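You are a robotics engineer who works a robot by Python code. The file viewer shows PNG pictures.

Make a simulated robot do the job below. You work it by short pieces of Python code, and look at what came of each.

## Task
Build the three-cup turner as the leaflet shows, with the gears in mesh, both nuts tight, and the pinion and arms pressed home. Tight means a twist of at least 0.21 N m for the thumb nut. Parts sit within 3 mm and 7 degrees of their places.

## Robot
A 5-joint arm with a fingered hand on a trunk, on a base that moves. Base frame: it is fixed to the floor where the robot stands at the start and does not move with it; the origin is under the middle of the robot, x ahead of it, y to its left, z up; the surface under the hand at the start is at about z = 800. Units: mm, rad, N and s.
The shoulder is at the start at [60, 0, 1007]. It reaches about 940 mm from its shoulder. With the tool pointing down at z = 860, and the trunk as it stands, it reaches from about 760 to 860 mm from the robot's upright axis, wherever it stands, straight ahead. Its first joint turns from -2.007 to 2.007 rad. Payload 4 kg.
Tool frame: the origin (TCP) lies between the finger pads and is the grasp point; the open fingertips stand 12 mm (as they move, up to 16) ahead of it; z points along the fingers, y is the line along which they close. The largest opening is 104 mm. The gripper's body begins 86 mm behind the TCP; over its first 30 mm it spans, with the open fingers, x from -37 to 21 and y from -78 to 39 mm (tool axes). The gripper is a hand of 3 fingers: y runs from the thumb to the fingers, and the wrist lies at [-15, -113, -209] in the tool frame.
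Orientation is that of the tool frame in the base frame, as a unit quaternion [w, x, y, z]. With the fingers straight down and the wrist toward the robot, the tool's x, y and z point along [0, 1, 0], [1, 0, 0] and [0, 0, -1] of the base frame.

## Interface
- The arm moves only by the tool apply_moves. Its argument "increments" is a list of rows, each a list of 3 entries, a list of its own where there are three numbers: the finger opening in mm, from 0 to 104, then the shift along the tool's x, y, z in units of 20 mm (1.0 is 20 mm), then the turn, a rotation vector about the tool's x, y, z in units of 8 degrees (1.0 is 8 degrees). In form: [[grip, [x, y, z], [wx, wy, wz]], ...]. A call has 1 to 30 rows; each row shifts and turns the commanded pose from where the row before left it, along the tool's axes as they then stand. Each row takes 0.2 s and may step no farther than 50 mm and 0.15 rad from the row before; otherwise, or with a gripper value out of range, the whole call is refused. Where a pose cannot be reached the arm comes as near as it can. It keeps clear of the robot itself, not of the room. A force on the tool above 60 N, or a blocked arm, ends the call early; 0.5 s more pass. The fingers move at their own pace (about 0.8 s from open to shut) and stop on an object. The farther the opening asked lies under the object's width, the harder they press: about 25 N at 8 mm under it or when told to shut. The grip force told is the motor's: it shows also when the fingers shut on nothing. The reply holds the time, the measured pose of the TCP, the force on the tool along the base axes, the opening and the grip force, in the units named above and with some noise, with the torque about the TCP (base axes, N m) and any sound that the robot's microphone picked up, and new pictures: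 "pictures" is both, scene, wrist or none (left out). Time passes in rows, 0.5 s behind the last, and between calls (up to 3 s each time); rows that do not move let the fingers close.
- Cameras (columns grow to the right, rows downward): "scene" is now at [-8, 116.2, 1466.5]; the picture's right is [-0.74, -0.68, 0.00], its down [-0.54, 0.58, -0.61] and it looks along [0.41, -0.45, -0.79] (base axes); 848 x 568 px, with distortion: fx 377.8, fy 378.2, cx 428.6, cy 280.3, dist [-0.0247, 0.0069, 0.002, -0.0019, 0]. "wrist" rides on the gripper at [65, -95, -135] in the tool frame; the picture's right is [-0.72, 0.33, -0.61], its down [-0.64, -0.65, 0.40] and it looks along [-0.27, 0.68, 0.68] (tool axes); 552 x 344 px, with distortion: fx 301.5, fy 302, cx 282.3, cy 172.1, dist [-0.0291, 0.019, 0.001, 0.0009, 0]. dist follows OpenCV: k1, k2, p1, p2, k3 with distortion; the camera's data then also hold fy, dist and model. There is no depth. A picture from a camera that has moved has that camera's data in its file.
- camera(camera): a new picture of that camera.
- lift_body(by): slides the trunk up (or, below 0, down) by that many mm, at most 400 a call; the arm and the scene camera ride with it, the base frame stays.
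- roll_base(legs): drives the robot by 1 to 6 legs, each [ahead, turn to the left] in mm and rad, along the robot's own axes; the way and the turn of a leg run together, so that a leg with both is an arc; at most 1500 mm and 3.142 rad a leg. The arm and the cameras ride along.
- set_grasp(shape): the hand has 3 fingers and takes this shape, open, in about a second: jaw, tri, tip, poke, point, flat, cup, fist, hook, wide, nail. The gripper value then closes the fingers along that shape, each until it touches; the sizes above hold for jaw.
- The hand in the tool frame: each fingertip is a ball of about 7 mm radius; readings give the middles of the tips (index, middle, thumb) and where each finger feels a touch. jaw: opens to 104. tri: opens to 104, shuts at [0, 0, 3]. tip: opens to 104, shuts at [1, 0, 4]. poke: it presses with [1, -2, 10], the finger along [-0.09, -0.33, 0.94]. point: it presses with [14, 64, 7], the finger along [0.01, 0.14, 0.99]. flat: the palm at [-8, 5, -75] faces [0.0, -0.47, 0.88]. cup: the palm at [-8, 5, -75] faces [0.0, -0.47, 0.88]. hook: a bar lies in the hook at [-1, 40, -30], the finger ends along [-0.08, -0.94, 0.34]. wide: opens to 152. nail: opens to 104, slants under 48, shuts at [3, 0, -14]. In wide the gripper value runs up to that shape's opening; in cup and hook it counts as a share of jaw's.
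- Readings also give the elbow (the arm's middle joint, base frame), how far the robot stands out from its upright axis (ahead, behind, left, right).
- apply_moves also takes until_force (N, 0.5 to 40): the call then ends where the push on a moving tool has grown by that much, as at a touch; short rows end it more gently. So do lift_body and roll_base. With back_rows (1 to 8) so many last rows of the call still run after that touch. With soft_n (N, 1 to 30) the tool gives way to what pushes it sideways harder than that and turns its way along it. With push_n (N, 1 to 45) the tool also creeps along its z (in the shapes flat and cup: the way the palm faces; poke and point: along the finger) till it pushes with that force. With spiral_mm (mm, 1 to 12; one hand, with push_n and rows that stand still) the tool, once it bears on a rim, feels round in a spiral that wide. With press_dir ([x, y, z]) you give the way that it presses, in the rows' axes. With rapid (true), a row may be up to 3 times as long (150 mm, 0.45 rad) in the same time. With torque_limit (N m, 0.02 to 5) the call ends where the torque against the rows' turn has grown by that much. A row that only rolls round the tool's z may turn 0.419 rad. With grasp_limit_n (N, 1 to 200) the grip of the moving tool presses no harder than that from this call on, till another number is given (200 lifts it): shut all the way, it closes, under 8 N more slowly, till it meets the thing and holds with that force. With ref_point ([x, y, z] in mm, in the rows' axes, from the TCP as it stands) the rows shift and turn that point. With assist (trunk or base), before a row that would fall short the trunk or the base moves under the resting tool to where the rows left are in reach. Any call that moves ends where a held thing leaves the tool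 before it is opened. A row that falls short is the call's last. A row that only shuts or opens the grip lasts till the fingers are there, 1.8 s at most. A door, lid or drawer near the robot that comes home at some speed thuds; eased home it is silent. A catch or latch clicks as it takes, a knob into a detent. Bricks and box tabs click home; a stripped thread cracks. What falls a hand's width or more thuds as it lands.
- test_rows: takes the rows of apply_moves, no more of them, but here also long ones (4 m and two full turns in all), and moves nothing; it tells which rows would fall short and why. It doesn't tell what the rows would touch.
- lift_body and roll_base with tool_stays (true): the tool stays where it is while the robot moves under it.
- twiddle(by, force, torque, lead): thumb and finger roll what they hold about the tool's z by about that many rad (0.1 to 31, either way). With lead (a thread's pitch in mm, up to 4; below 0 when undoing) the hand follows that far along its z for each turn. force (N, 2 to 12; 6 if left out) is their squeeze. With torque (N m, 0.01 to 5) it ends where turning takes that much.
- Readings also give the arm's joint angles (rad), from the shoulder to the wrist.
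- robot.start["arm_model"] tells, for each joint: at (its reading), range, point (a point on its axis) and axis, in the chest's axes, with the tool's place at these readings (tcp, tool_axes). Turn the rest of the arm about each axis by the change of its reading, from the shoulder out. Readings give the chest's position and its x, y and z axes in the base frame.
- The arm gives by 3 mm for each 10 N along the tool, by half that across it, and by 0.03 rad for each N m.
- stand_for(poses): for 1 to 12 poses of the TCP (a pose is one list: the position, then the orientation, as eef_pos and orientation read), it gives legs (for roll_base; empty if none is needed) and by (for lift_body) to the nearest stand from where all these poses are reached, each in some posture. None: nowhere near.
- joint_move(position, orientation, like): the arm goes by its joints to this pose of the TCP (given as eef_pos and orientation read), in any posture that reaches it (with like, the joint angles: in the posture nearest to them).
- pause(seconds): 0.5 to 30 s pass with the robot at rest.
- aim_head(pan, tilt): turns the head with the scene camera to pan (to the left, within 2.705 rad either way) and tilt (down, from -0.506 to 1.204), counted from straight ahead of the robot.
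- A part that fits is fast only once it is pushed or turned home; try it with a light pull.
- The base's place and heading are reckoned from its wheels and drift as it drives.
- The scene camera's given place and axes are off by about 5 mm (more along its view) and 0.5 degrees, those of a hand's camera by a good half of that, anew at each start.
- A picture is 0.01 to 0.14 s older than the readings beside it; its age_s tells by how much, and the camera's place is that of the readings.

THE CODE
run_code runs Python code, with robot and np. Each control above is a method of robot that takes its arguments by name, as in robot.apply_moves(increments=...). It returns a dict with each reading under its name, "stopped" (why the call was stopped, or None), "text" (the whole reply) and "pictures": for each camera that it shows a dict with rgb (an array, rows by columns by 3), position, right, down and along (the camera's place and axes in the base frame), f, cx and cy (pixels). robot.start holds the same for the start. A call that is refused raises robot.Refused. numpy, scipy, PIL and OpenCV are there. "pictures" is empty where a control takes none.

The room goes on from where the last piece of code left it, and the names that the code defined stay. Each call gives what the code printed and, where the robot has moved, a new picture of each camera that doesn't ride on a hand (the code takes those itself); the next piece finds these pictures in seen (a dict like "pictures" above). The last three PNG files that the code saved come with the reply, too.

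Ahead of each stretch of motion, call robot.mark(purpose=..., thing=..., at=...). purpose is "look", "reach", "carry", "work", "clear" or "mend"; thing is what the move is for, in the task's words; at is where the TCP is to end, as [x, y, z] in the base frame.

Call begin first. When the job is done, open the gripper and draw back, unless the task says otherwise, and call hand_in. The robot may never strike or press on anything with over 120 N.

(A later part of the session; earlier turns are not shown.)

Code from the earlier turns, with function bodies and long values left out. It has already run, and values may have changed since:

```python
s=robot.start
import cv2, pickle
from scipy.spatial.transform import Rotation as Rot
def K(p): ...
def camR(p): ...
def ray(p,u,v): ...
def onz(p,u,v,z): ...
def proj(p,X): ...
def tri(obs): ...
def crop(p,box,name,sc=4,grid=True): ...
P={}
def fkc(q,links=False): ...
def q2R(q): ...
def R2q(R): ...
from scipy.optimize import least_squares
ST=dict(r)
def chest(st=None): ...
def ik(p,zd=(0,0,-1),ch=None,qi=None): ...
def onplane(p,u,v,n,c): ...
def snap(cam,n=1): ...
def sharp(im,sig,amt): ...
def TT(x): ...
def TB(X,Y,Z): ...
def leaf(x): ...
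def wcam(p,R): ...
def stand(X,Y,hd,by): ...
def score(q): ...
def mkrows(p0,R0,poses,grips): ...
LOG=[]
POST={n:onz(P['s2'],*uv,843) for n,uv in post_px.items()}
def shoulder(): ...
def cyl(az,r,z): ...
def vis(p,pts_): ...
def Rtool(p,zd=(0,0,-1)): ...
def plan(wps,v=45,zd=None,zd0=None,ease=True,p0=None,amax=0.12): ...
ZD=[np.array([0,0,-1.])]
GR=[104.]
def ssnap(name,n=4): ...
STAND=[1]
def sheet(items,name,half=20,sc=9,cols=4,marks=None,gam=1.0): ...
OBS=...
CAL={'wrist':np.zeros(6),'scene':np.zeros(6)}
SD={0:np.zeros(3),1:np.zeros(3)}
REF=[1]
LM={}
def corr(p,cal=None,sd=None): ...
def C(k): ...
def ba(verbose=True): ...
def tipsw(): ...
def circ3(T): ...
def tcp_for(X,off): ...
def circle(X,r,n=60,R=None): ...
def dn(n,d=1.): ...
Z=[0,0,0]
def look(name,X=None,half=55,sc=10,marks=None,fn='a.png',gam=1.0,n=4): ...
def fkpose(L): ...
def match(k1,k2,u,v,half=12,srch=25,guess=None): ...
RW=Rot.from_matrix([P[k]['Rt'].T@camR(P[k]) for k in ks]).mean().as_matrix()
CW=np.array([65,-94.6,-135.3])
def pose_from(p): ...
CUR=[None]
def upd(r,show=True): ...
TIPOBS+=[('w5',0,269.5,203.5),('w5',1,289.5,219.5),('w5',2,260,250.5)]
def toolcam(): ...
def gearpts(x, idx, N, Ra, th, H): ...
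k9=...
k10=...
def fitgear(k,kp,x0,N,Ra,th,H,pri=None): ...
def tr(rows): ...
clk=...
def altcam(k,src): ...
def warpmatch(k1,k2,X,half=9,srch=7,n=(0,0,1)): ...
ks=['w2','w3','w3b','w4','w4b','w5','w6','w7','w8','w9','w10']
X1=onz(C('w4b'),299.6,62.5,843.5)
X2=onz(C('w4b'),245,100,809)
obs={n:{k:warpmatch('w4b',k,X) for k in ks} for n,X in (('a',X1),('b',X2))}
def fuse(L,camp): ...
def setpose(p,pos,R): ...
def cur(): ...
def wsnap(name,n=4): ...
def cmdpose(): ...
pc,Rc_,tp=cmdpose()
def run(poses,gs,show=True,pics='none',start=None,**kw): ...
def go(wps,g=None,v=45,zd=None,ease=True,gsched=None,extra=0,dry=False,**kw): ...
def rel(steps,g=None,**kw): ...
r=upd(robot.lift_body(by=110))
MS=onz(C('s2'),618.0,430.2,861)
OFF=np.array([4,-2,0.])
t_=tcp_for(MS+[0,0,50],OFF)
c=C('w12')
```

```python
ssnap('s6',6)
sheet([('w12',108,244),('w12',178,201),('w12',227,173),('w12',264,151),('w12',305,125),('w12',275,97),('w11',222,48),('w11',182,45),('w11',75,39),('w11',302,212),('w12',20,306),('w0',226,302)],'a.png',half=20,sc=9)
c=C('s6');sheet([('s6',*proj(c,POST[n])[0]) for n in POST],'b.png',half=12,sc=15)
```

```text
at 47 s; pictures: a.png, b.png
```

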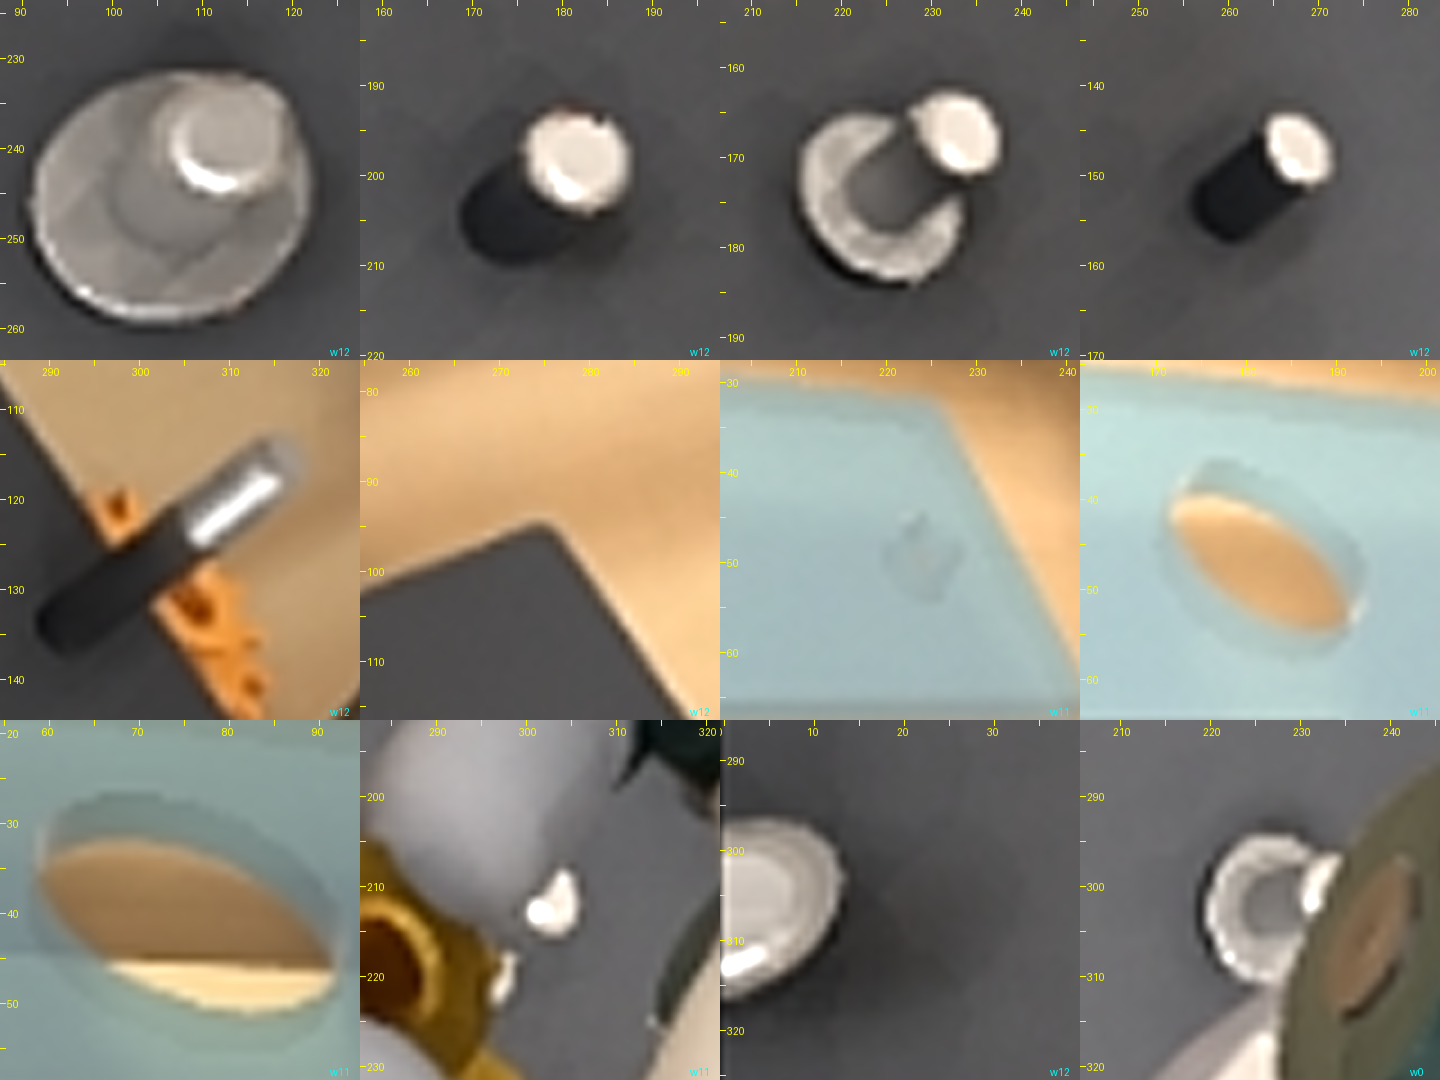

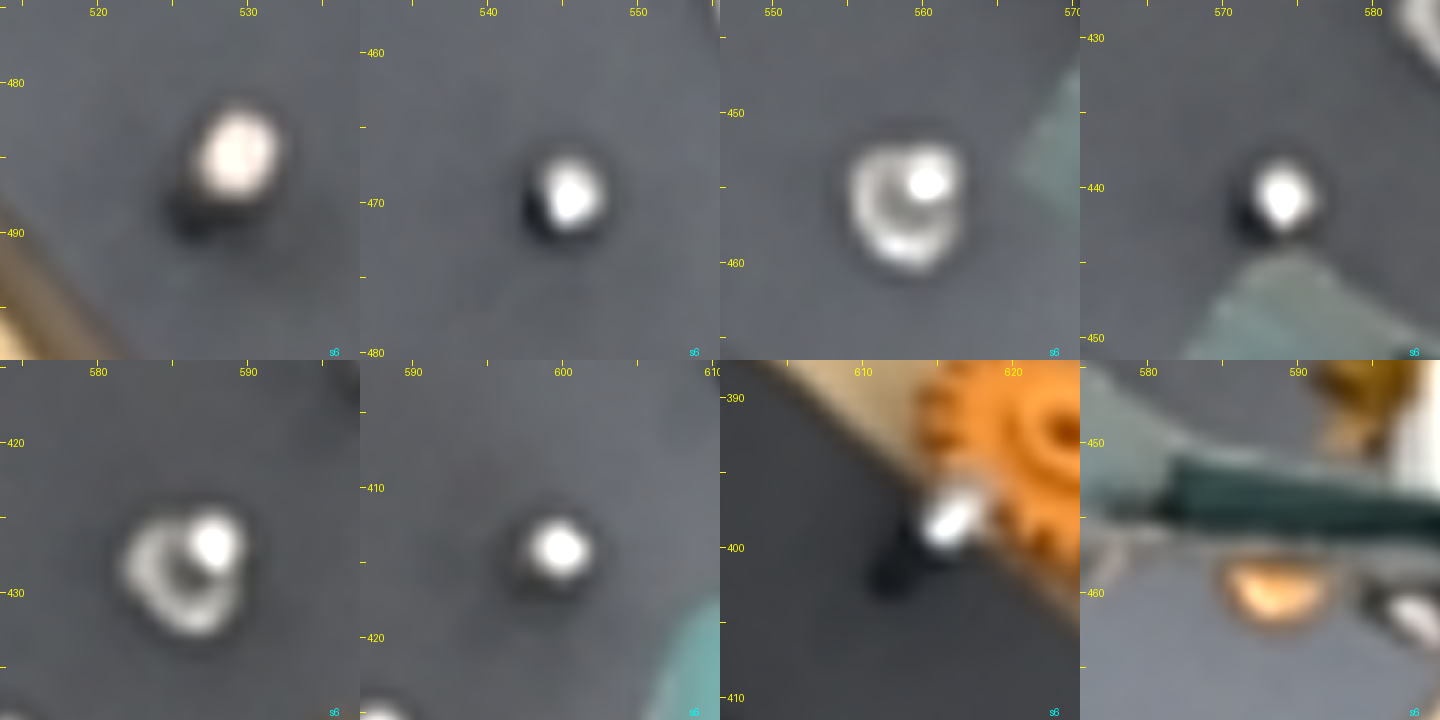

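```python
for n in ('aRt','aMt','iRt','sRt','aLt'): OBS.pop(n,None);LM.pop(n,None)
OBS['baseFR'].append(('w12',275,94.0));OBS['plHR'].append(('w11',224,49.5));OBS['plBR'].append(('w11',181.7,46.7));OBS['plBM']=[('w11',75,41),('s2',501.3,362.7),('w0',156.3,138.5)]
OBS['orR'].append(('w12',306,132))
BOBS=[('w12','iL','t',112.8,238.2),('w12','iL','c',106.5,245),('w12','aM','t',182,197.8),('w12','aM','b',174.3,204.5),('w12','iR','t',233,166.8),('w12','iR','c',225,173.5),('w12','aR','t',268,146.5),('w12','aR','b',260,153.3),('w12','sR','t',315.8,115.7),('w12','sR','b',292,133.8),('w12','m','t',223.4,251.2),('w12','m','c',212.5,256.2),('w12','aL','t',3,304.3),
('w11','iL','t',211.7,262.2),('w11','iL','c',201.3,267),('w11','aL','t',134.5,305.7),('w11','aL','b',126.2,308.7),
('w1','aR','t',204,240),('w1','aR','b',198.3,243),('w1','aM','t',108,308.7),('w1','aM','b',102.3,311.3),('w1','iR','t',163.7,269),('w1','iR','c',157.3,273),('w1','sR','t',253.3,206),('w1','sR','b',236.3,216.5),
('s2','aR','t',626.5,383.7),('s2','aM','t',598,412.8),('s2','iR','t',613.3,397.3),('s2','iL','t',583,428.2),('s2','aL','t',565.8,445),('s2','m','t',618,430.2),('s2','m','c',615,432.8),('s2','iL','c',580.6,431),('s2','iR','c',610.5,400.5),('s2','sL','t',548.8,461.3),('s2','sL','b',543.7,467.7),('s2','sR','b',639.2,371),
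('s6','aL','t',545.6,469.3),('s6','iL','t',560.3,454.4),('s6','aM','t',574.2,440.4),('s6','iR','t',587.8,426.7),('s6','aR','t',600,413.8),('s6','sL','t',529.8,484),('s6','sL','b',526.3,488.7),
('w0','aL','t',187.5,324),('w0','iL','c',227,302.3),('w0','m','t',284.3,321.5),('s1','aR','t',585,517),('s1','iR','t',569.7,529.5)]
# base params: X,Y,theta, pitch a, stud s, motor m, z: top, axle, idler top, collar, stud, motor top, boss
BP=np.array([252,-385,-.03,50,160,45,842,858,861,845,880,860,844.])
def bpt(n,f='t',b=None):
    b=BP if b is None else b
    y={'sL':b[4],'aL':2*b[3],'iL':b[3],'aM':0,'iR':-b[3],'aR':-2*b[3],'sR':-b[4],'m':0}[n];x=-b[5] if n=='m' else 0
    z=f if not isinstance(f,str) else b[6] if f=='b' else (b[12] if n=='m' else b[9]) if f=='c' else b[{'a':7,'i':8,'s':10,'m':11}[n[0]]]
    c_,s_=np.cos(b[2]),np.sin(b[2]);return TB(b[0]+c_*x-s_*y,b[1]+s_*x+c_*y,z)
ZPRI={'pinion':(817.5,1.)}
def ba(verbose=True,thr=.9):
    global BP
    names=list(OBS);st=[k for k in SD if k!=REF[0]];nb=len(BP)
    x0=np.r_[CAL['wrist'],CAL['scene'],np.ravel([SD[k] for k in st]),BP,np.ravel([LM[n] if n in LM else tri([(C(k),u,v) for k,u,v in OBS[n]])[0] for n in names])]
    byk={}
    for i,n in enumerate(names):
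        for k,u,v in OBS[n]: byk.setdefault(k,[]).append((i,u,v))
    bn=sorted({(n,f) for k,n,f,u,v in BOBS});alln=names+[n+f for n,f in bn]
    for k,n,f,u,v in BOBS: byk.setdefault(k,[]).append((len(names)+bn.index((n,f)),u,v))
    byk={k:np.array(o) for k,o in byk.items()}
    nb0=12+3*len(st);no=nb0+nb
    def f(x,detail=False):
        cal={'wrist':x[:6],'scene':x[6:12]};sd={k:x[12+3*i:15+3*i] for i,k in enumerate(st)};sd[REF[0]]=np.zeros(3)
        L=np.r_[x[no:].reshape(-1,3),[bpt(n,ff,x[nb0:no]) for n,ff in bn]];out=[];det=[]
        for k,o in byk.items():
            c=corr(P[k],cal[P[k]['cam']],sd[P[k]['stand']]);e=proj(c,L[o[:,0].astype(int)])-o[:,1:]
            if P[k]['cam']=='wrist': m=e.mean(0);sh=1-.45/np.sqrt(.45**2+len(e)*.6**2);out.append((e-sh*m).ravel()/.45)
            else: out.append(e.ravel()/.35)
            if detail:det+=[(alln[int(i)],k,ee) for i,ee in zip(o[:,0],e)]
        for k,i,u,v in TIPOBS:
            p=P[k];c=corr(p,cal['wrist'],np.zeros(3));e=proj(c,p['tcp']+p['Rt']@p['tips'][i])[0]-[u,v];out.append(e/1.2);det.append(('tip%d'%i,k,e))
        for n,(z,sg) in ZPRI.items(): out.append([(L[names.index(n),2]-z)/sg])
        out+=[x[:3]/2.5,x[3:6]/5,x[6:9]/[4,4,7],x[9:12]/8]
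        return det if detail else np.concatenate(out)
    o=least_squares(f,x0,loss='soft_l1',f_scale=1.5,x_scale='jac',max_nfev=25);x=o.x
    CAL['wrist']=x[:6];CAL['scene']=x[6:12];BP=x[nb0:no].copy()
    for i,k in enumerate(st):SD[k]=x[12+3*i:15+3*i]
    cov=np.linalg.pinv(o.jac.T@o.jac);sg=np.sqrt(np.diag(cov))
    for i,n in enumerate(names):LM[n]=x[no+3*i:no+3*i+3]
    print('cal',CAL,SD,'rms',np.sqrt(np.mean(o.fun**2)));print('BP',BP.round(3).tolist(),'+-',sg[nb0:no])
    det=f(x,True)
    if verbose:
        for i,n in enumerate(names): print(n,TT(LM[n]),'+-',sg[no+3*i:no+3*i+3].round(1))
    print([(m,k,e.round(1).tolist()) for m,k,e in det if np.abs(e).max()>thr])
ba()
print(TT(bpt('m')),TT(onz(C('w12'),223.4,251.2,BP[11])))
k12=[(('t',-1),278.5,196.3),(('t',0),266.5,194.5),(('t',1),255.7,200.3),(('t',2),250,213),(('b',1),246.3,206.5),(('b',2),241,218.5),(('b',3),241.8,234),(('b',4),250,247.7),(('h',0),285,217.7),(('t',8),299.7,232.5),(('t',7),296,245)]
p,R=cur()
for kk,kp in (('w9',k9),('w10',k10),('w12',k12)):
    p,R=P[kk]['tcp'],P[kk]['Rt']
    b=fitgear(kk,kp,np.r_[p,0,0,0],12,16.4,9.6,17.8,lambda x:[(x[2]-p[2])/.7])
    print(kk,'in tool: bottom',R.T@(b.x[:3]-p),'axis',np.degrees(R.T@Rot.from_rotvec([b.x[3],b.x[4],0]).apply([0,0,1]))[:2],b.cost)
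```

```text
cal {'wrist': array([ 0.7 ,  1.18,  0.78,  0.87, -4.01, -0.74]), 'scene': array([ 0.73,  0.53,  6.08, -5.75,  0.86,  0.75])} {0: array([  0.94,   1.55, -28.37]), 1: array([0., 0., 0.])} rms 0.7966996503711699
BP [252.034, -384.07, -0.025, 50.107, 158.705, 45.489, 844.098, 858.07, 861.02, 845.891, 882.319, 861.217, 845.544] +- [0.36 0.81 0.   0.14 0.44 0.25 1.16 1.12 1.15 1.21 1.12 1.27 1.31]
pinion [ 648.26 -291.04  817.05] +- [0.5 0.8 0.9]
g1top [ 771.34 -292.1   846.02] +- [1.6 1.6 1.7]
sp2 [ 683.9  -345.84  818.33] +- [0.8 1.3 1.4]
nutL [ 690.13 -137.6   812.89] +- [1.2 0.8 2. ]
orR [ 243.11 -610.35  814.39] +- [0.8 2.  2.1]
plHR [ 462.04 -495.8   816.22] +- [0.8 1.6 1.8]
plBR [ 462.36 -436.25  818.05] +- [0.7 1.3 1.6]
foam1 [ 563.23 -329.19  886.46] +- [1.5 1.8 2.3]
foam2 [ 759.76 -145.8   885.55] +- [1.6 0.9 1.7]
baseFR [ 296.41 -562.78  842.27] +- [0.6 1.9 1.9]
baseNR [ 174.35 -559.17  842.34] +- [0.8 1.6 1.8]
shelfFL [ 631.62 -199.1  1094.32] +- [1.7 1.6 1.7]
shelfFLb [ 628.78 -197.01 1085.15] +- [1.6 1.5 1.6]
corner [ 131.4  -724.58  793.24] +- [1.1 2.9 2.5]
bushR [ 711.84 -547.41  812.72] +- [2.3 3.8 3.3]
nutR [ 683.22 -477.46  810.93] +- [2.  3.  2.9]
arm1 [ 551.71 -438.3   933.38] +- [1.2 2.3 2. ]
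sp1 [ 584.87 -104.55  818.77] +- [1.9 1.5 3.3]
bushL [702.09 130.63 818.57] +- [2.9 1.  3.6]
plBM [ 465.17 -336.18  817.35] +- [0.9 1.2 1.8]
[('corner', 'w0', [-0.3, 3.2]), ('aLt', 'w0', [0.4, 1.3]), ('pinion', 'w4b', [-0.2, 1.2]), ('aMt', 'w1', [-1.0, 0.2]), ('aMb', 'w1', [1.1, -0.8]), ('orR', 'w12', [-0.7, -1.3]), ('iRc', 'w12', [-1.4, 0.4]), ('aRb', 'w12', [-1.0, -0.4]), ('mt', 'w12', [-1.1, -0.6]), ('aLt', 'w12', [-2.1, 0.1]), ('aLb', 'w11', [1.9, -1.1]), ('tip0', 'w3b', [-1.9, -0.1]), ('tip2', 'w3b', [1.5, 0.8]), ('tip1', 'w4b', [0.0, -1.0]), ('tip2', 'w5', [1.0, -0.6])]
[ 206.56 -382.93  861.22] [ 205.79 -383.32  861.22]
w9 in tool: bottom [ 4.14 -0.82 -0.59] axis [1.21 0.63] 4.25458224818931
w10 in tool: bottom [ 4.44 -2.46 -0.32] axis [2.38 2.54] 2.9870745714344333
w12 in tool: bottom [ 4.89 -2.16 -0.77] axis [ 2.02 -0.16] 3.279884635504484
at 47 s; pictures: none, as the robot has not moved
```

```python
def lower(X,off,z_hover,z_end,f=2.5,step=1.,v=20,g=None,**kw):
    t_=tcp_for([X[0],X[1],z_hover],off);go([t_],v=v,g=g,show=False)
    n=int(np.ceil((z_hover-z_end)/step));return rel(dn(min(n,30),step),until_force=f,g=g,**kw)
OFF=np.array([4.7,-2.1,-.6]);MS=TB(206.1,-383.1,861.2)
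r=lower(MS,OFF,865,848,f=3,g=0)
look('w13',X=cur()[0]+[0,0,10],marks=np.r_[circle(bpt('m','c'),8),circle(MS,3)])
```

```text
clock: 49.1 | eef_pos: [88.9, -427.5, 867.2] | contact_force: [-0.1, 0.1, 2.9] | ft_torque: [0.02, -0.04, -0.04] | opening: 12.2 | gripper_force: 5.6 | fingertips: [[3.7, 13.2, -14.4], [-9.5, -2.7, -58.8], [2.4, -13.3, -16.4]] | touch: [[2.5, 8.6, -12.6], -, [2.1, -8.9, -12.8]] | joint angles: [0.229, 1.11, 0.0, 2.421, 0.0, -1.038, 0.0] | joints allow a turn about the tool's z of: [0.0, 0.0] | stopped in row 2: the force on the tool changed by as much as was asked; the commanded pose now lies on the row's line, as far along as the tool got
  at [ 202.87 -386.83  867.38] moved [ 0.68 -0.56  0.41] vs cmd [ 0.87 -0.54 20.12] rot err [-0.2  -0.02 -0.08] STOP
at 49 s; pictures: scene, a.png
```

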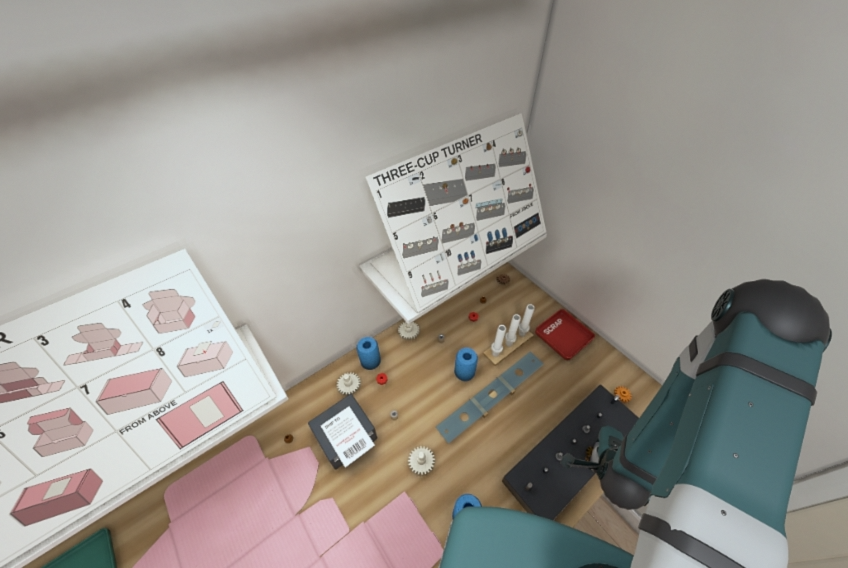

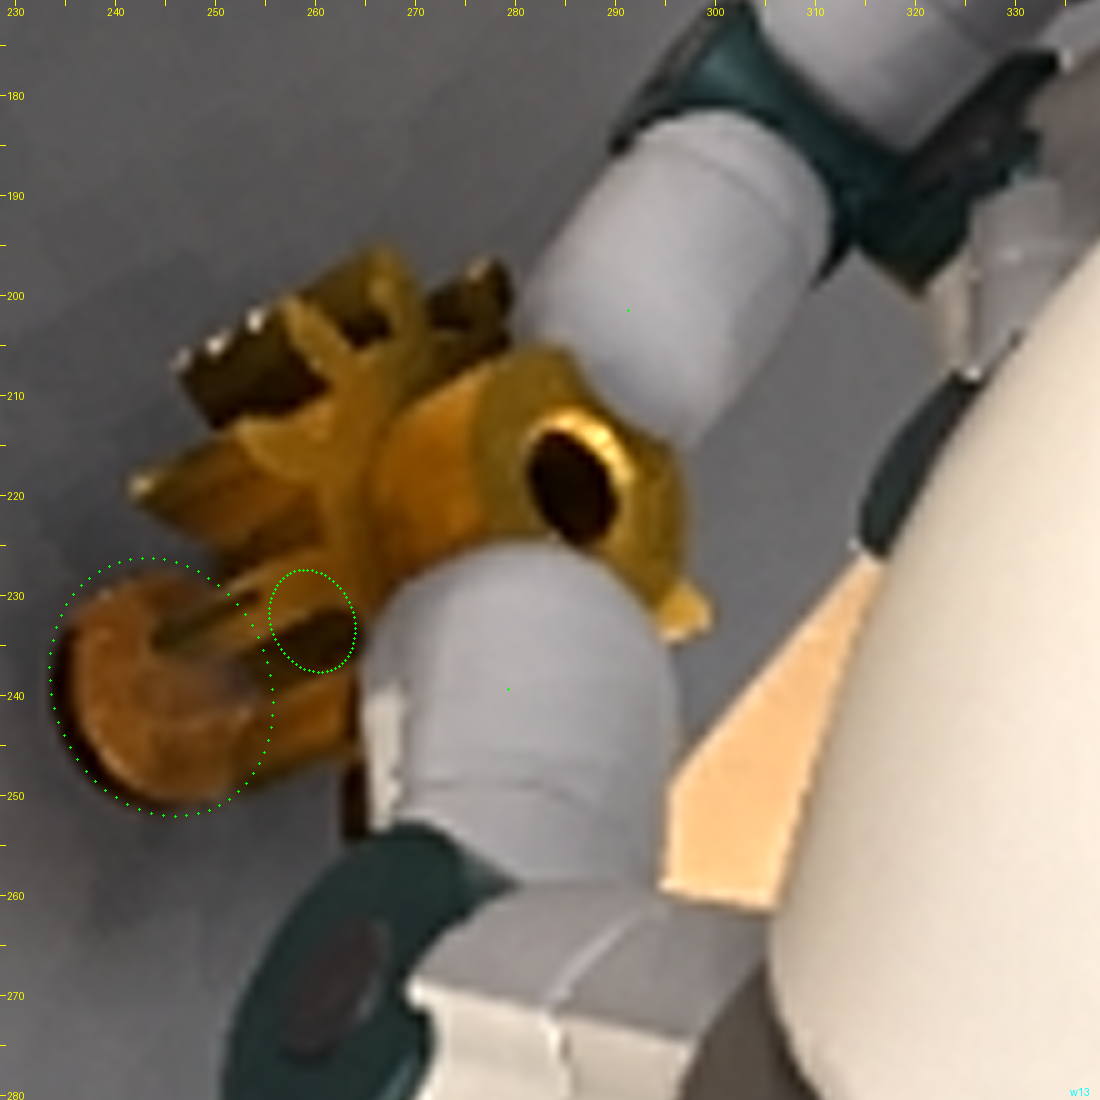

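```python
for L in LOG[-3:]: print(L['text'].replace('\n',' | '))
print(TT(cmdpose()[0]))
X=LM['sp2']
m=lambda k,z:proj(C(k),circle([X[0],X[1],z],8,40))
X2=LM['foam2'];m2=lambda k,z:proj(C(k),circle([X2[0],X2[1],z],27,60))
X3=LM['g1top'];m3=lambda k,z,r:proj(C(k),circle([X3[0],X3[1],z],r,60))
sheet([('w3',293,226,np.r_[m('w3',818.3),m('w3',800),m('w3',794)]),('w2',105,75,np.r_[m2('w2',800),m2('w2',794)]),('w4b',265,100,np.r_[m3('w4b',809,32),m3('w4b',800,32)]),('w8',262,228)],'a.png',half=40,sc=9,cols=2)
```

```text
clock: 46.9 | eef_pos: [89.0, -429.5, 910.5] | orientation: [-0.001, 1.0, 0.015, -0.001] | contact_force: [0.5, -0.7, -0.7] | ft_torque: [0.0, -0.01, 0.0] | opening: 12.7 | gripper_force: 5.9 | shape: nail | fingertips: [[3.2, 13.3, -15.8], [-9.5, -2.7, -58.8], [3.4, -12.2, -14.8]] | touch: [[3.2, 7.9, -13.2], -, [3.0, -7.8, -14.9]] | joint angles: [0.229, 0.946, 0.0, 2.512, 0.0, -0.962, -0.002] | elbow: [74.3, -393.4, 1469.8] | joints allow a turn about the tool's z of: [0.0, 0.0] | trunk travel left (down, up): [-813.0, 177.0] | robot x, y, heading: [48.5, -36.2, -1.314] | stands out: [448.0, 286.0, 326.0, 326.0] | chest position: [49.2, -35.1, 1300.9] | chest axes: [[0.2556, -0.9668, -0.0001], [0.9668, 0.2556, -0.0001], [0.0001, 0.0, 1.0]] | head pan, tilt: [0.351, 0.848]
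clock: 48.2 | eef_pos: [88.6, -427.2, 866.2] | orientation: [0.002, 1.0, 0.016, -0.001] | contact_force: [1.9, -1.7, 6.9] | ft_torque: [0.02, -0.07, -0.03] | opening: 12.9 | gripper_force: 6.4 | shape: nail | fingertips: [[3.2, 13.3, -15.8], [-9.5, -2.7, -58.8], [2.4, -13.3, -16.4]] | touch: [[3.1, 8.2, -11.0], -, [2.3, -10.4, -12.5]] | joint angles: [0.23, 1.112, 0.0, 2.421, 0.0, -1.038, -0.003] | elbow: [69.2, -412.3, 1416.6] | joints allow a turn about the tool's z of: [0.0, 0.0] | trunk travel left (down, up): [-813.0, 177.0] | robot x, y, heading: [48.5, -36.2, -1.314] | stands out: [446.0, 286.0, 326.0, 326.0] | chest position: [49.1, -34.6, 1301.2] | chest axes: [[0.2556, -0.9668, 0.0004], [0.9668, 0.2556, -0.0001], [0.0, 0.0004, 1.0]] | head pan, tilt: [0.351, 0.848]
clock: 49.1 | eef_pos: [88.9, -427.5, 867.2] | orientation: [0.002, 1.0, 0.016, 0.0] | contact_force: [-0.1, 0.1, 2.9] | ft_torque: [0.02, -0.04, -0.04] | opening: 12.2 | gripper_force: 5.6 | shape: nail | fingertips: [[3.7, 13.2, -14.4], [-9.5, -2.7, -58.8], [2.4, -13.3, -16.4]] | touch: [[2.5, 8.6, -12.6], -, [2.1, -8.9, -12.8]] | joint angles: [0.229, 1.11, 0.0, 2.421, 0.0, -1.038, 0.0] | elbow: [72.9, -413.2, 1419.9] | joints allow a turn about the tool's z of: [0.0, 0.0] | trunk travel left (down, up): [-814.0, 176.0] | robot x, y, heading: [48.5, -36.2, -1.314] | stands out: [446.0, 286.0, 326.0, 326.0] | chest position: [49.1, -35.0, 1300.9] | chest axes: [[0.2556, -0.9668, 0.0], [0.9668, 0.2556, 0.0], [0.0, 0.0, 1.0]] | head pan, tilt: [0.351, 0.848] | stopped in row 2: the force on the tool changed by as much as was asked; the commanded pose now lies on the row's line, as far along as the tool got
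[ 201.99 -386.32  866.32]
at 49 s; pictures: scene, a.png
```

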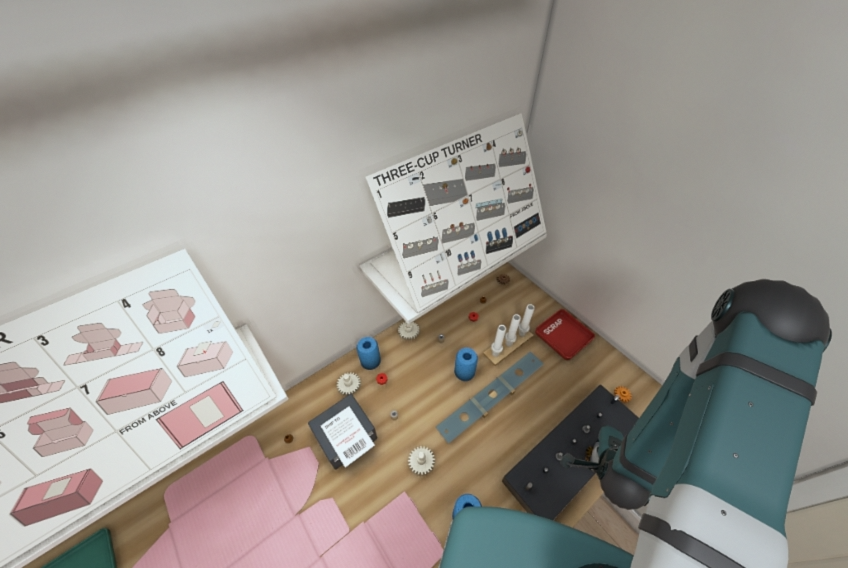

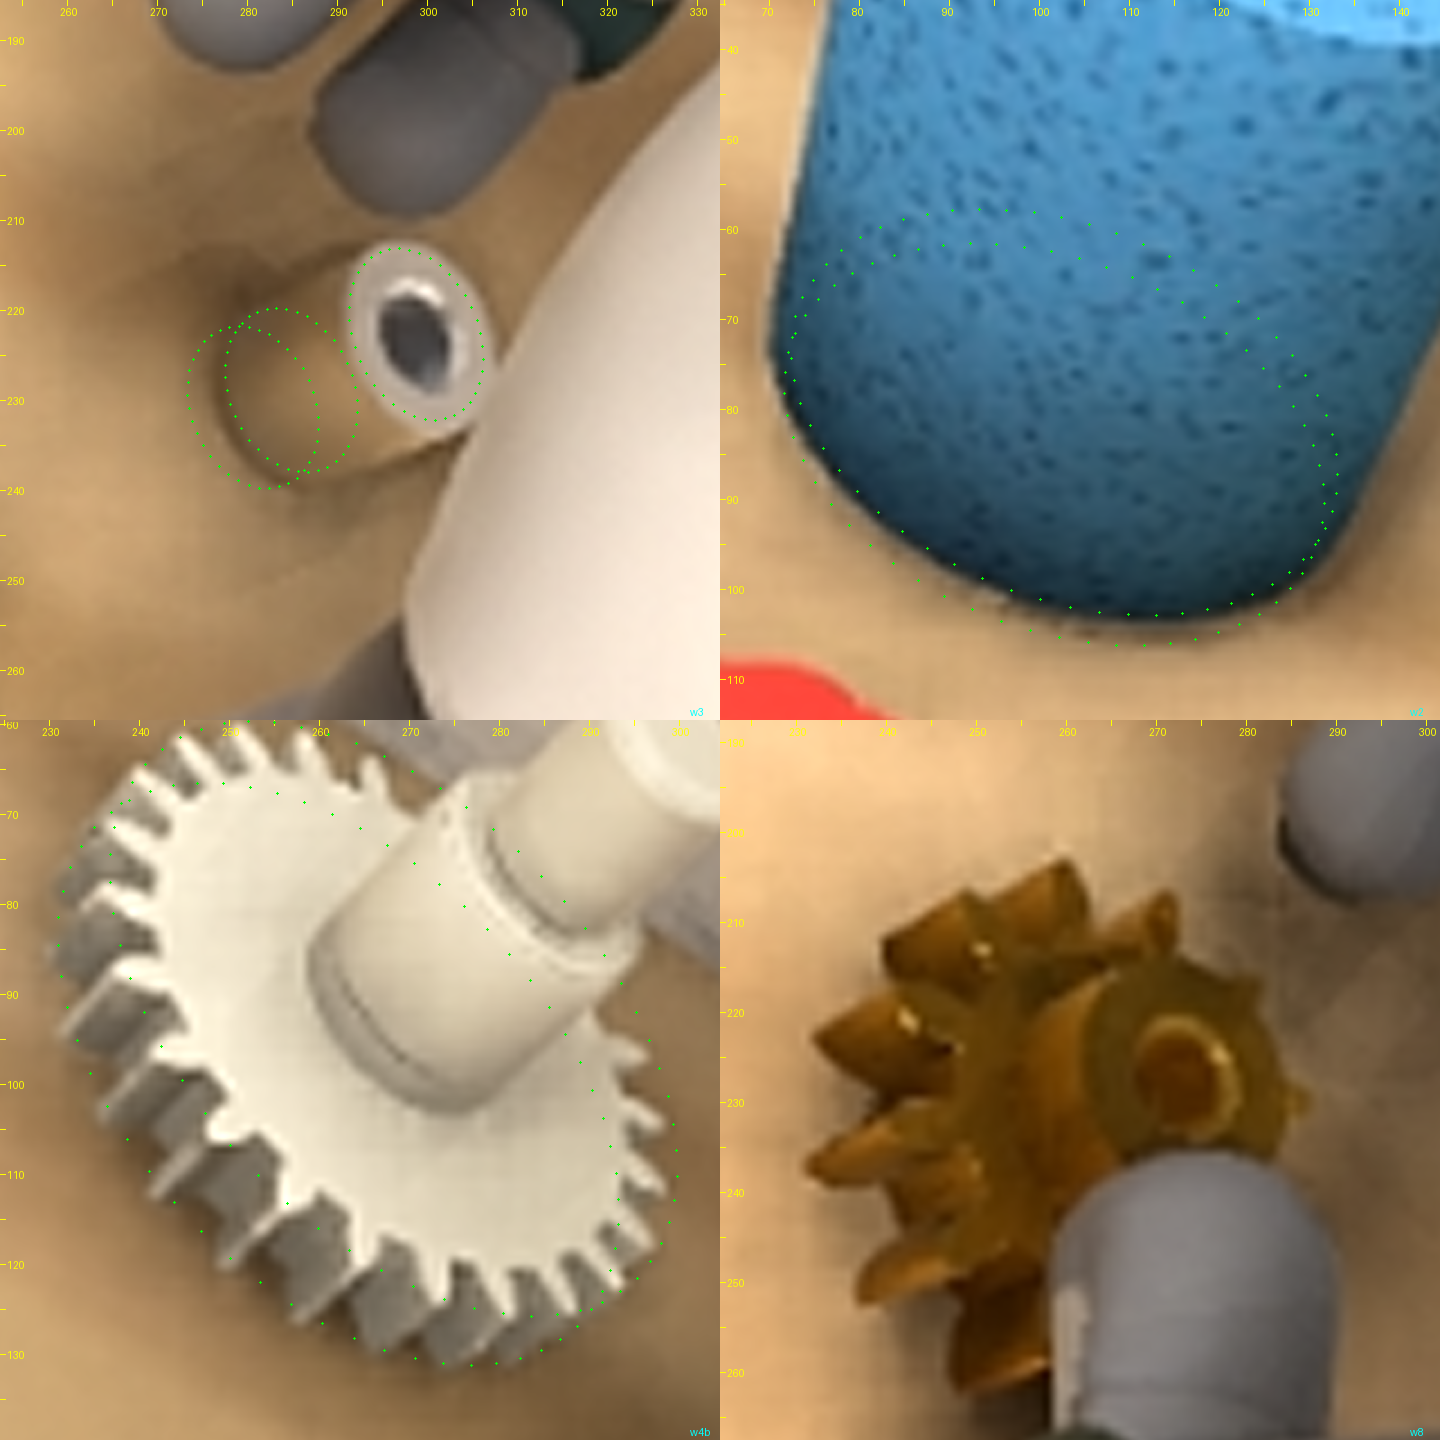

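```python
c=C('w13');crop(P['w13'],(0,0,552,344),'a.png',2.6)
sheet([('w13',*proj(c,bpt(n))[0],proj(c,[bpt(n),bpt(n,'c' if n[0]=='i' else 'b')])) for n in ('iL','aM','iR','aR','sR')]+[('w13',*proj(c,LM['baseFR'])[0],proj(c,LM['baseFR']))],'b.png',half=22,sc=10,cols=3)
for n,(u,v) in dict(iL=(112.8,238.2),aM=(182,197.8),iR=(233,166.8),aR=(268,146.5)).items():
    X=onz(C('w12'),u,v,bpt(n)[2]);u2,v2,sc=warpmatch('w12','w13',X,half=6,srch=9);Y,e=tri([(C('w12'),u,v),(C('w13'),u2,v2)]);print(n,u2,v2,sc,TT(Y),e)
```

```text
iL 136.18336219498082 211.96756703424947 0.8474184 [ 252.82 -333.68  861.97] [array([-0.08, -0.06]), array([0.1 , 0.07])]
aM 211.63492989358554 169.9437089002851 0.949496 [ 251.5  -383.04  859.78] [array([-0.23, -0.22]), array([0.26, 0.27])]
iR 264.7221471998854 139.18380426313536 0.959888 [ 250.44 -432.91  862.28] [array([-0.21, -0.23]), array([0.23, 0.27])]
aR 298.9275690636638 121.25763086594128 0.962127 [ 248.99 -483.19  859.33] [array([-0.05, -0.06]), array([0.06, 0.07])]
at 49 s; pictures: a.png, b.png
```

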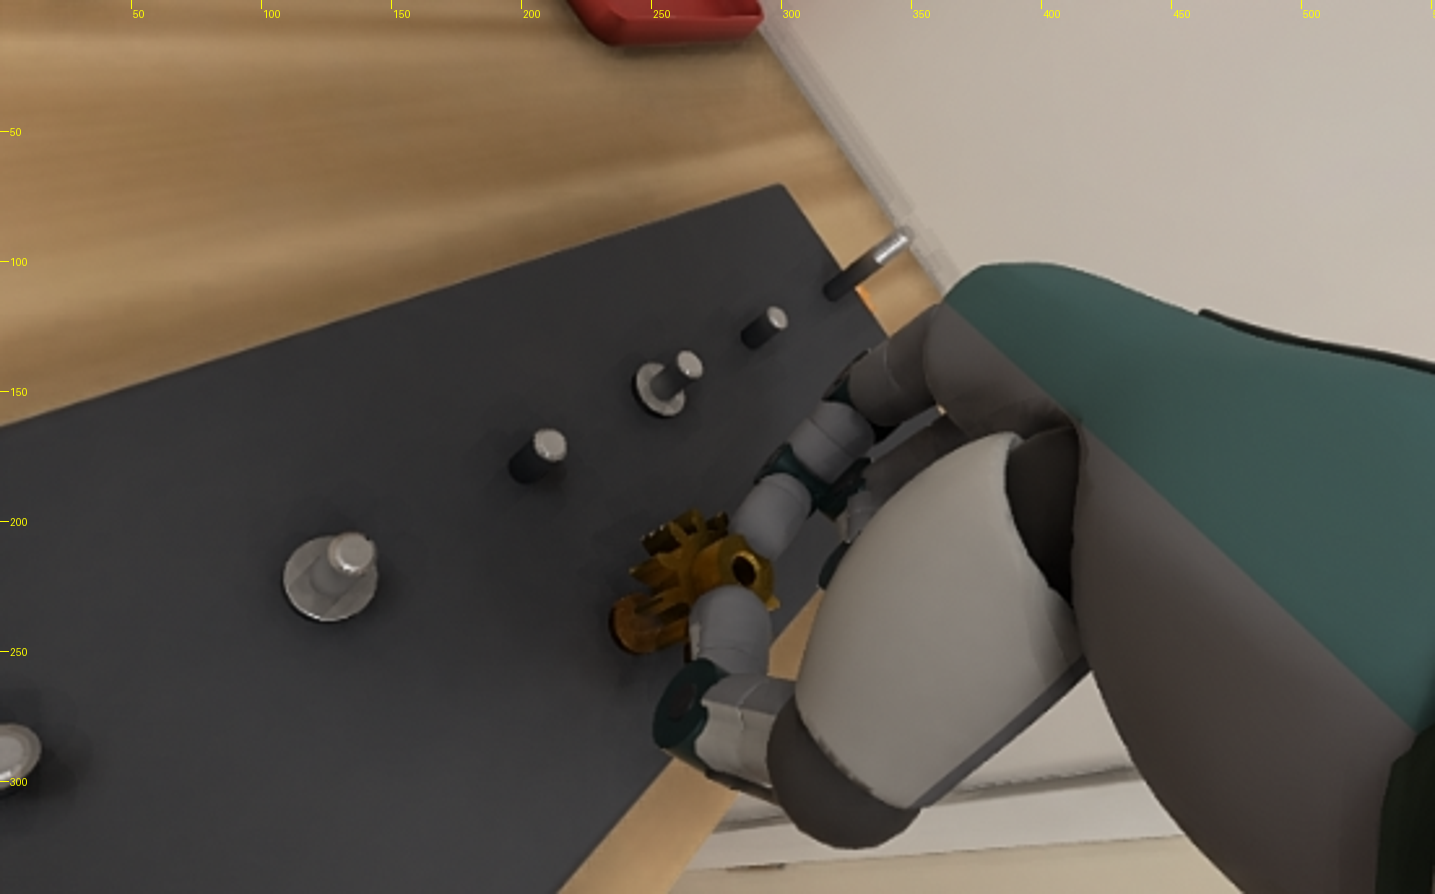

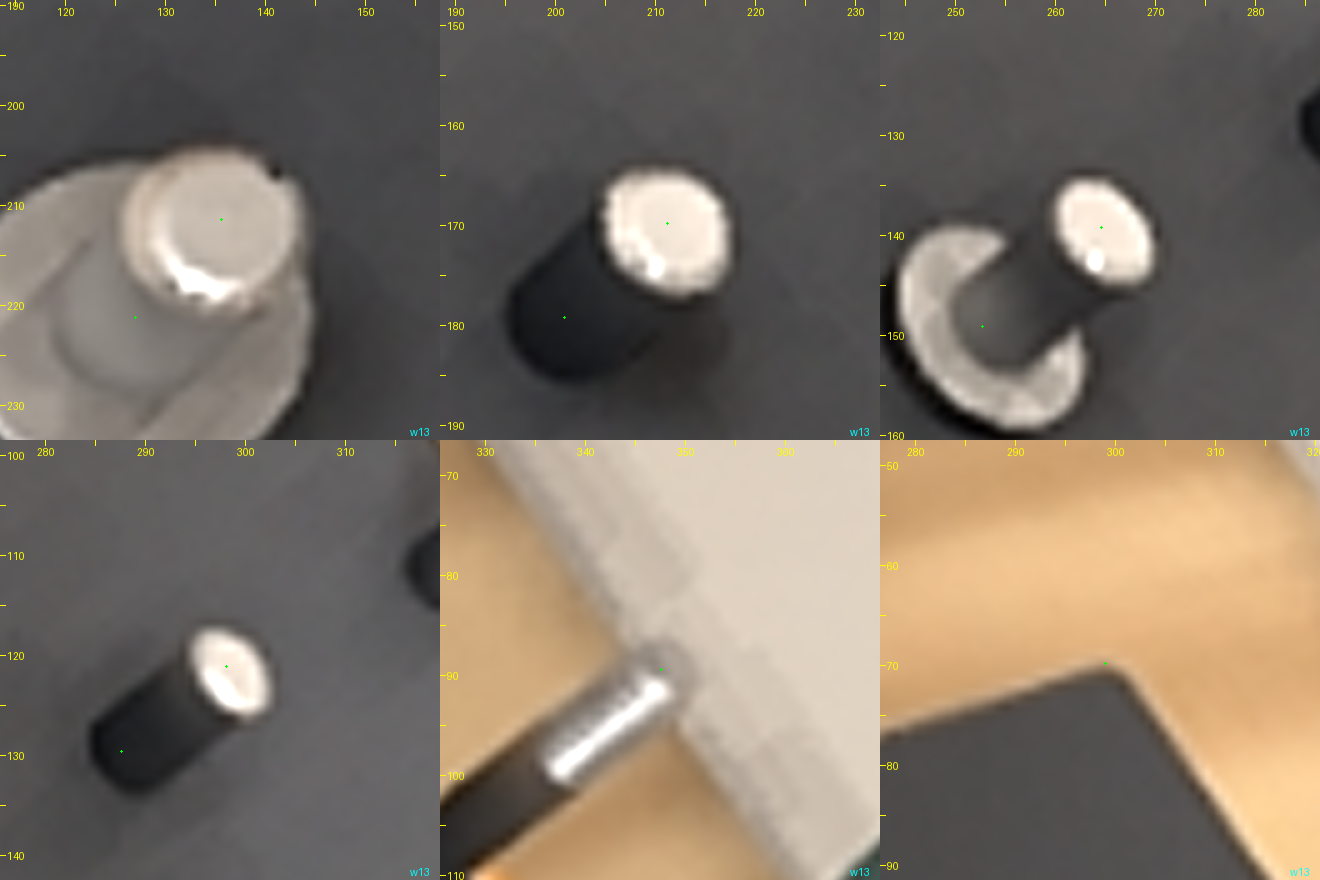

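```python
robot.mark(purpose='work',thing='pinion',at=[float(x) for x in TB(202,-386.5,846)])
def push(n,rows=3,g=None,**kw):
    g=GR[0] if g is None else g;p0=cur()[0]
    r=robot.apply_moves(increments=[[g,Z,Z]]*rows,push_n=n,**kw);upd(r);GR[0]=g;print('  at',TT(cur()[0]),'moved',TT(cur()[0]-p0));return r
r=push(14,spiral_mm=3,grasp_limit_n=10)
look('w14',X=cur()[0]+[0,0,10],marks=np.r_[circle(bpt('m','c'),7),circle(MS,3)])
```

```text
clock: 55.2 | eef_pos: [91.7, -423.6, 850.6] | contact_force: [-3.0, 2.0, 3.7] | mean force: [-0.26, 0.49, 4.09] | ft_torque: [-0.04, 0.01, 0.0] | opening: 11.7 | gripper_force: 9.9 | fingertips: [[2.6, 12.2, -13.8], [-9.5, -2.7, -58.8], [1.6, -13.7, -15.1]] | touch: [[2.1, 7.2, -11.0], -, [2.3, -9.6, -13.3]] | joint angles: [0.222, 1.168, 0.0, 2.395, 0.0, -1.073, 0.003] | joints allow a turn about the tool's z of: [0.0, 0.0] | the tool went since the first touch: [1.8, 3.3, -15.2] | heard: snap | stopped in row 3: it sank and bears again, or is held from two sides; the commanded pose is now the measured one
  at [ 203.86 -383.08  851.87] moved [  0.99   3.75 -15.52]
at 55 s; pictures: scene, a.png
```

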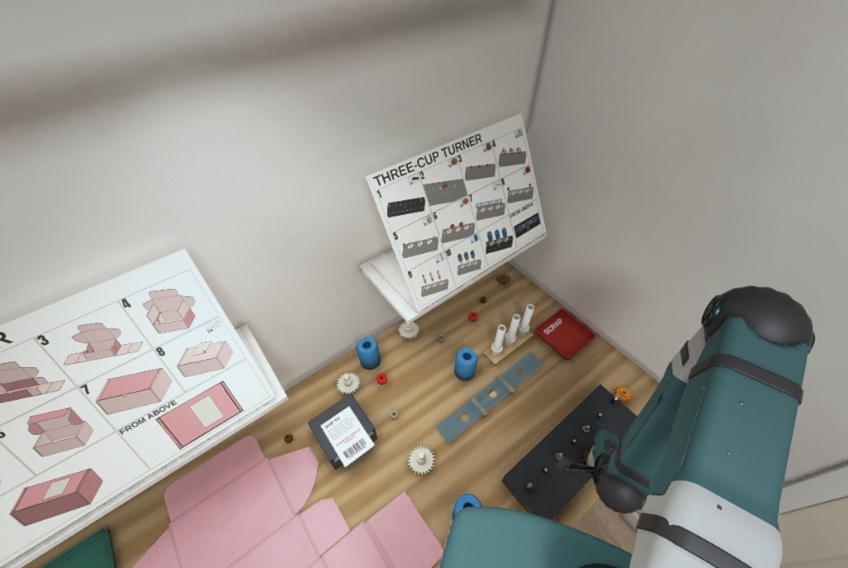

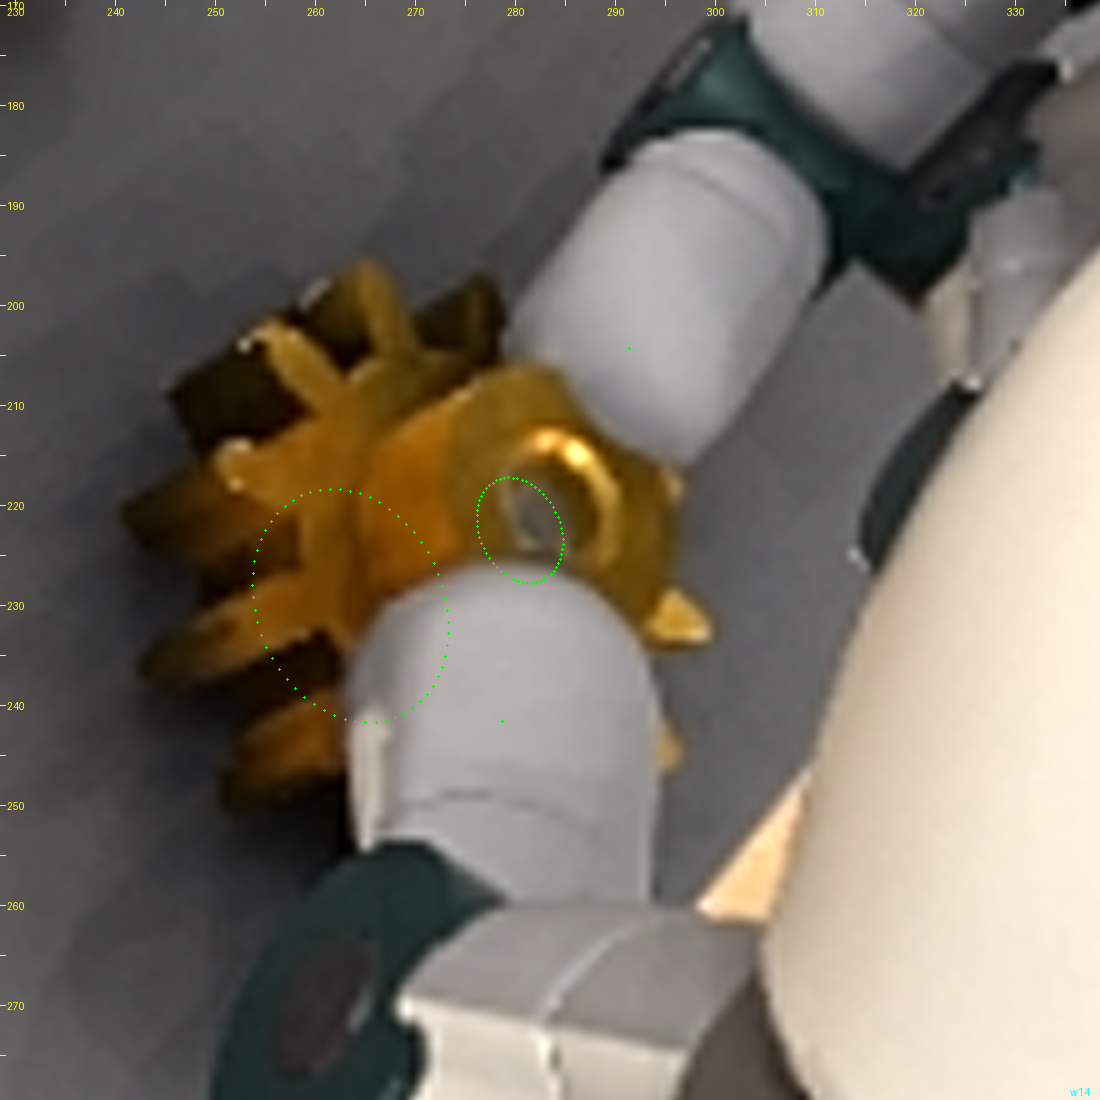

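```python
tc=toolcam()
P['w0']['tips']=np.array(s['fingertips'])
it=[]
for k,ii in (('w0',(0,1,2)),('w3b',(2,)),('w7',(0,2)),('w6',(0,2))):
    for i in ii:
        X=P[k]['tips'][i];d=X-tc['position'];d/=np.linalg.norm(d);a=np.cross(d,[1,0,0]);a/=np.linalg.norm(a)
        it.append((k,*proj(tc,X)[0],proj(tc,circle(X,7,40,np.c_[a,np.cross(d,a),d]))))
sheet(it,'a.png',half=22,sc=9)
for n,o in {'pin1':[('w2',224.5,215.9),('w3',234.7,252.6),('w4b',266.3,229.5),('w4',266.0,229.2)],'pin2':[('w6',248.8,232),('w7',248.9,232.6),('w8',273.5,227)],'sp':[('w3',299,223),('w2',271.2,199.8),('w10',316.5,212)],'g1':[('w3',270.8,96.3),('w2',251.4,110.2),('w4b',299.6,62.5)]}.items():
    X,e=tri([(C(k),u,v) for k,u,v in o]);print(n,TT(X),np.round(e,1).tolist())
for k in ('w9','w10','w12','w13','w14'):print(k,TT(P[k]['tcp']))
```

```text
pin1 [ 646.72 -288.38  821.54] [[-0.1, -0.4], [-0.0, -0.8], [0.3, 0.5], [-0.1, 1.2]]
pin2 [ 651.95 -289.27  816.93] [[0.1, 0.5], [0.0, -0.1], [-0.1, -0.4]]
sp [ 684.68 -346.22  817.41] [[-0.4, -0.8], [-0.0, 0.0], [0.5, 0.9]]
g1 [ 769.63 -291.    847.53] [[-0.0, -0.9], [0.0, 0.4], [-0.0, 0.3]]
w9 [ 649.95 -291.49  800.62]
w10 [ 650.77 -291.74  837.38]
w12 [ 203.11 -388.07  910.93]
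w13 [ 202.87 -386.83  867.38]
w14 [ 203.86 -383.08  851.87]
at 55 s; pictures: a.png
```

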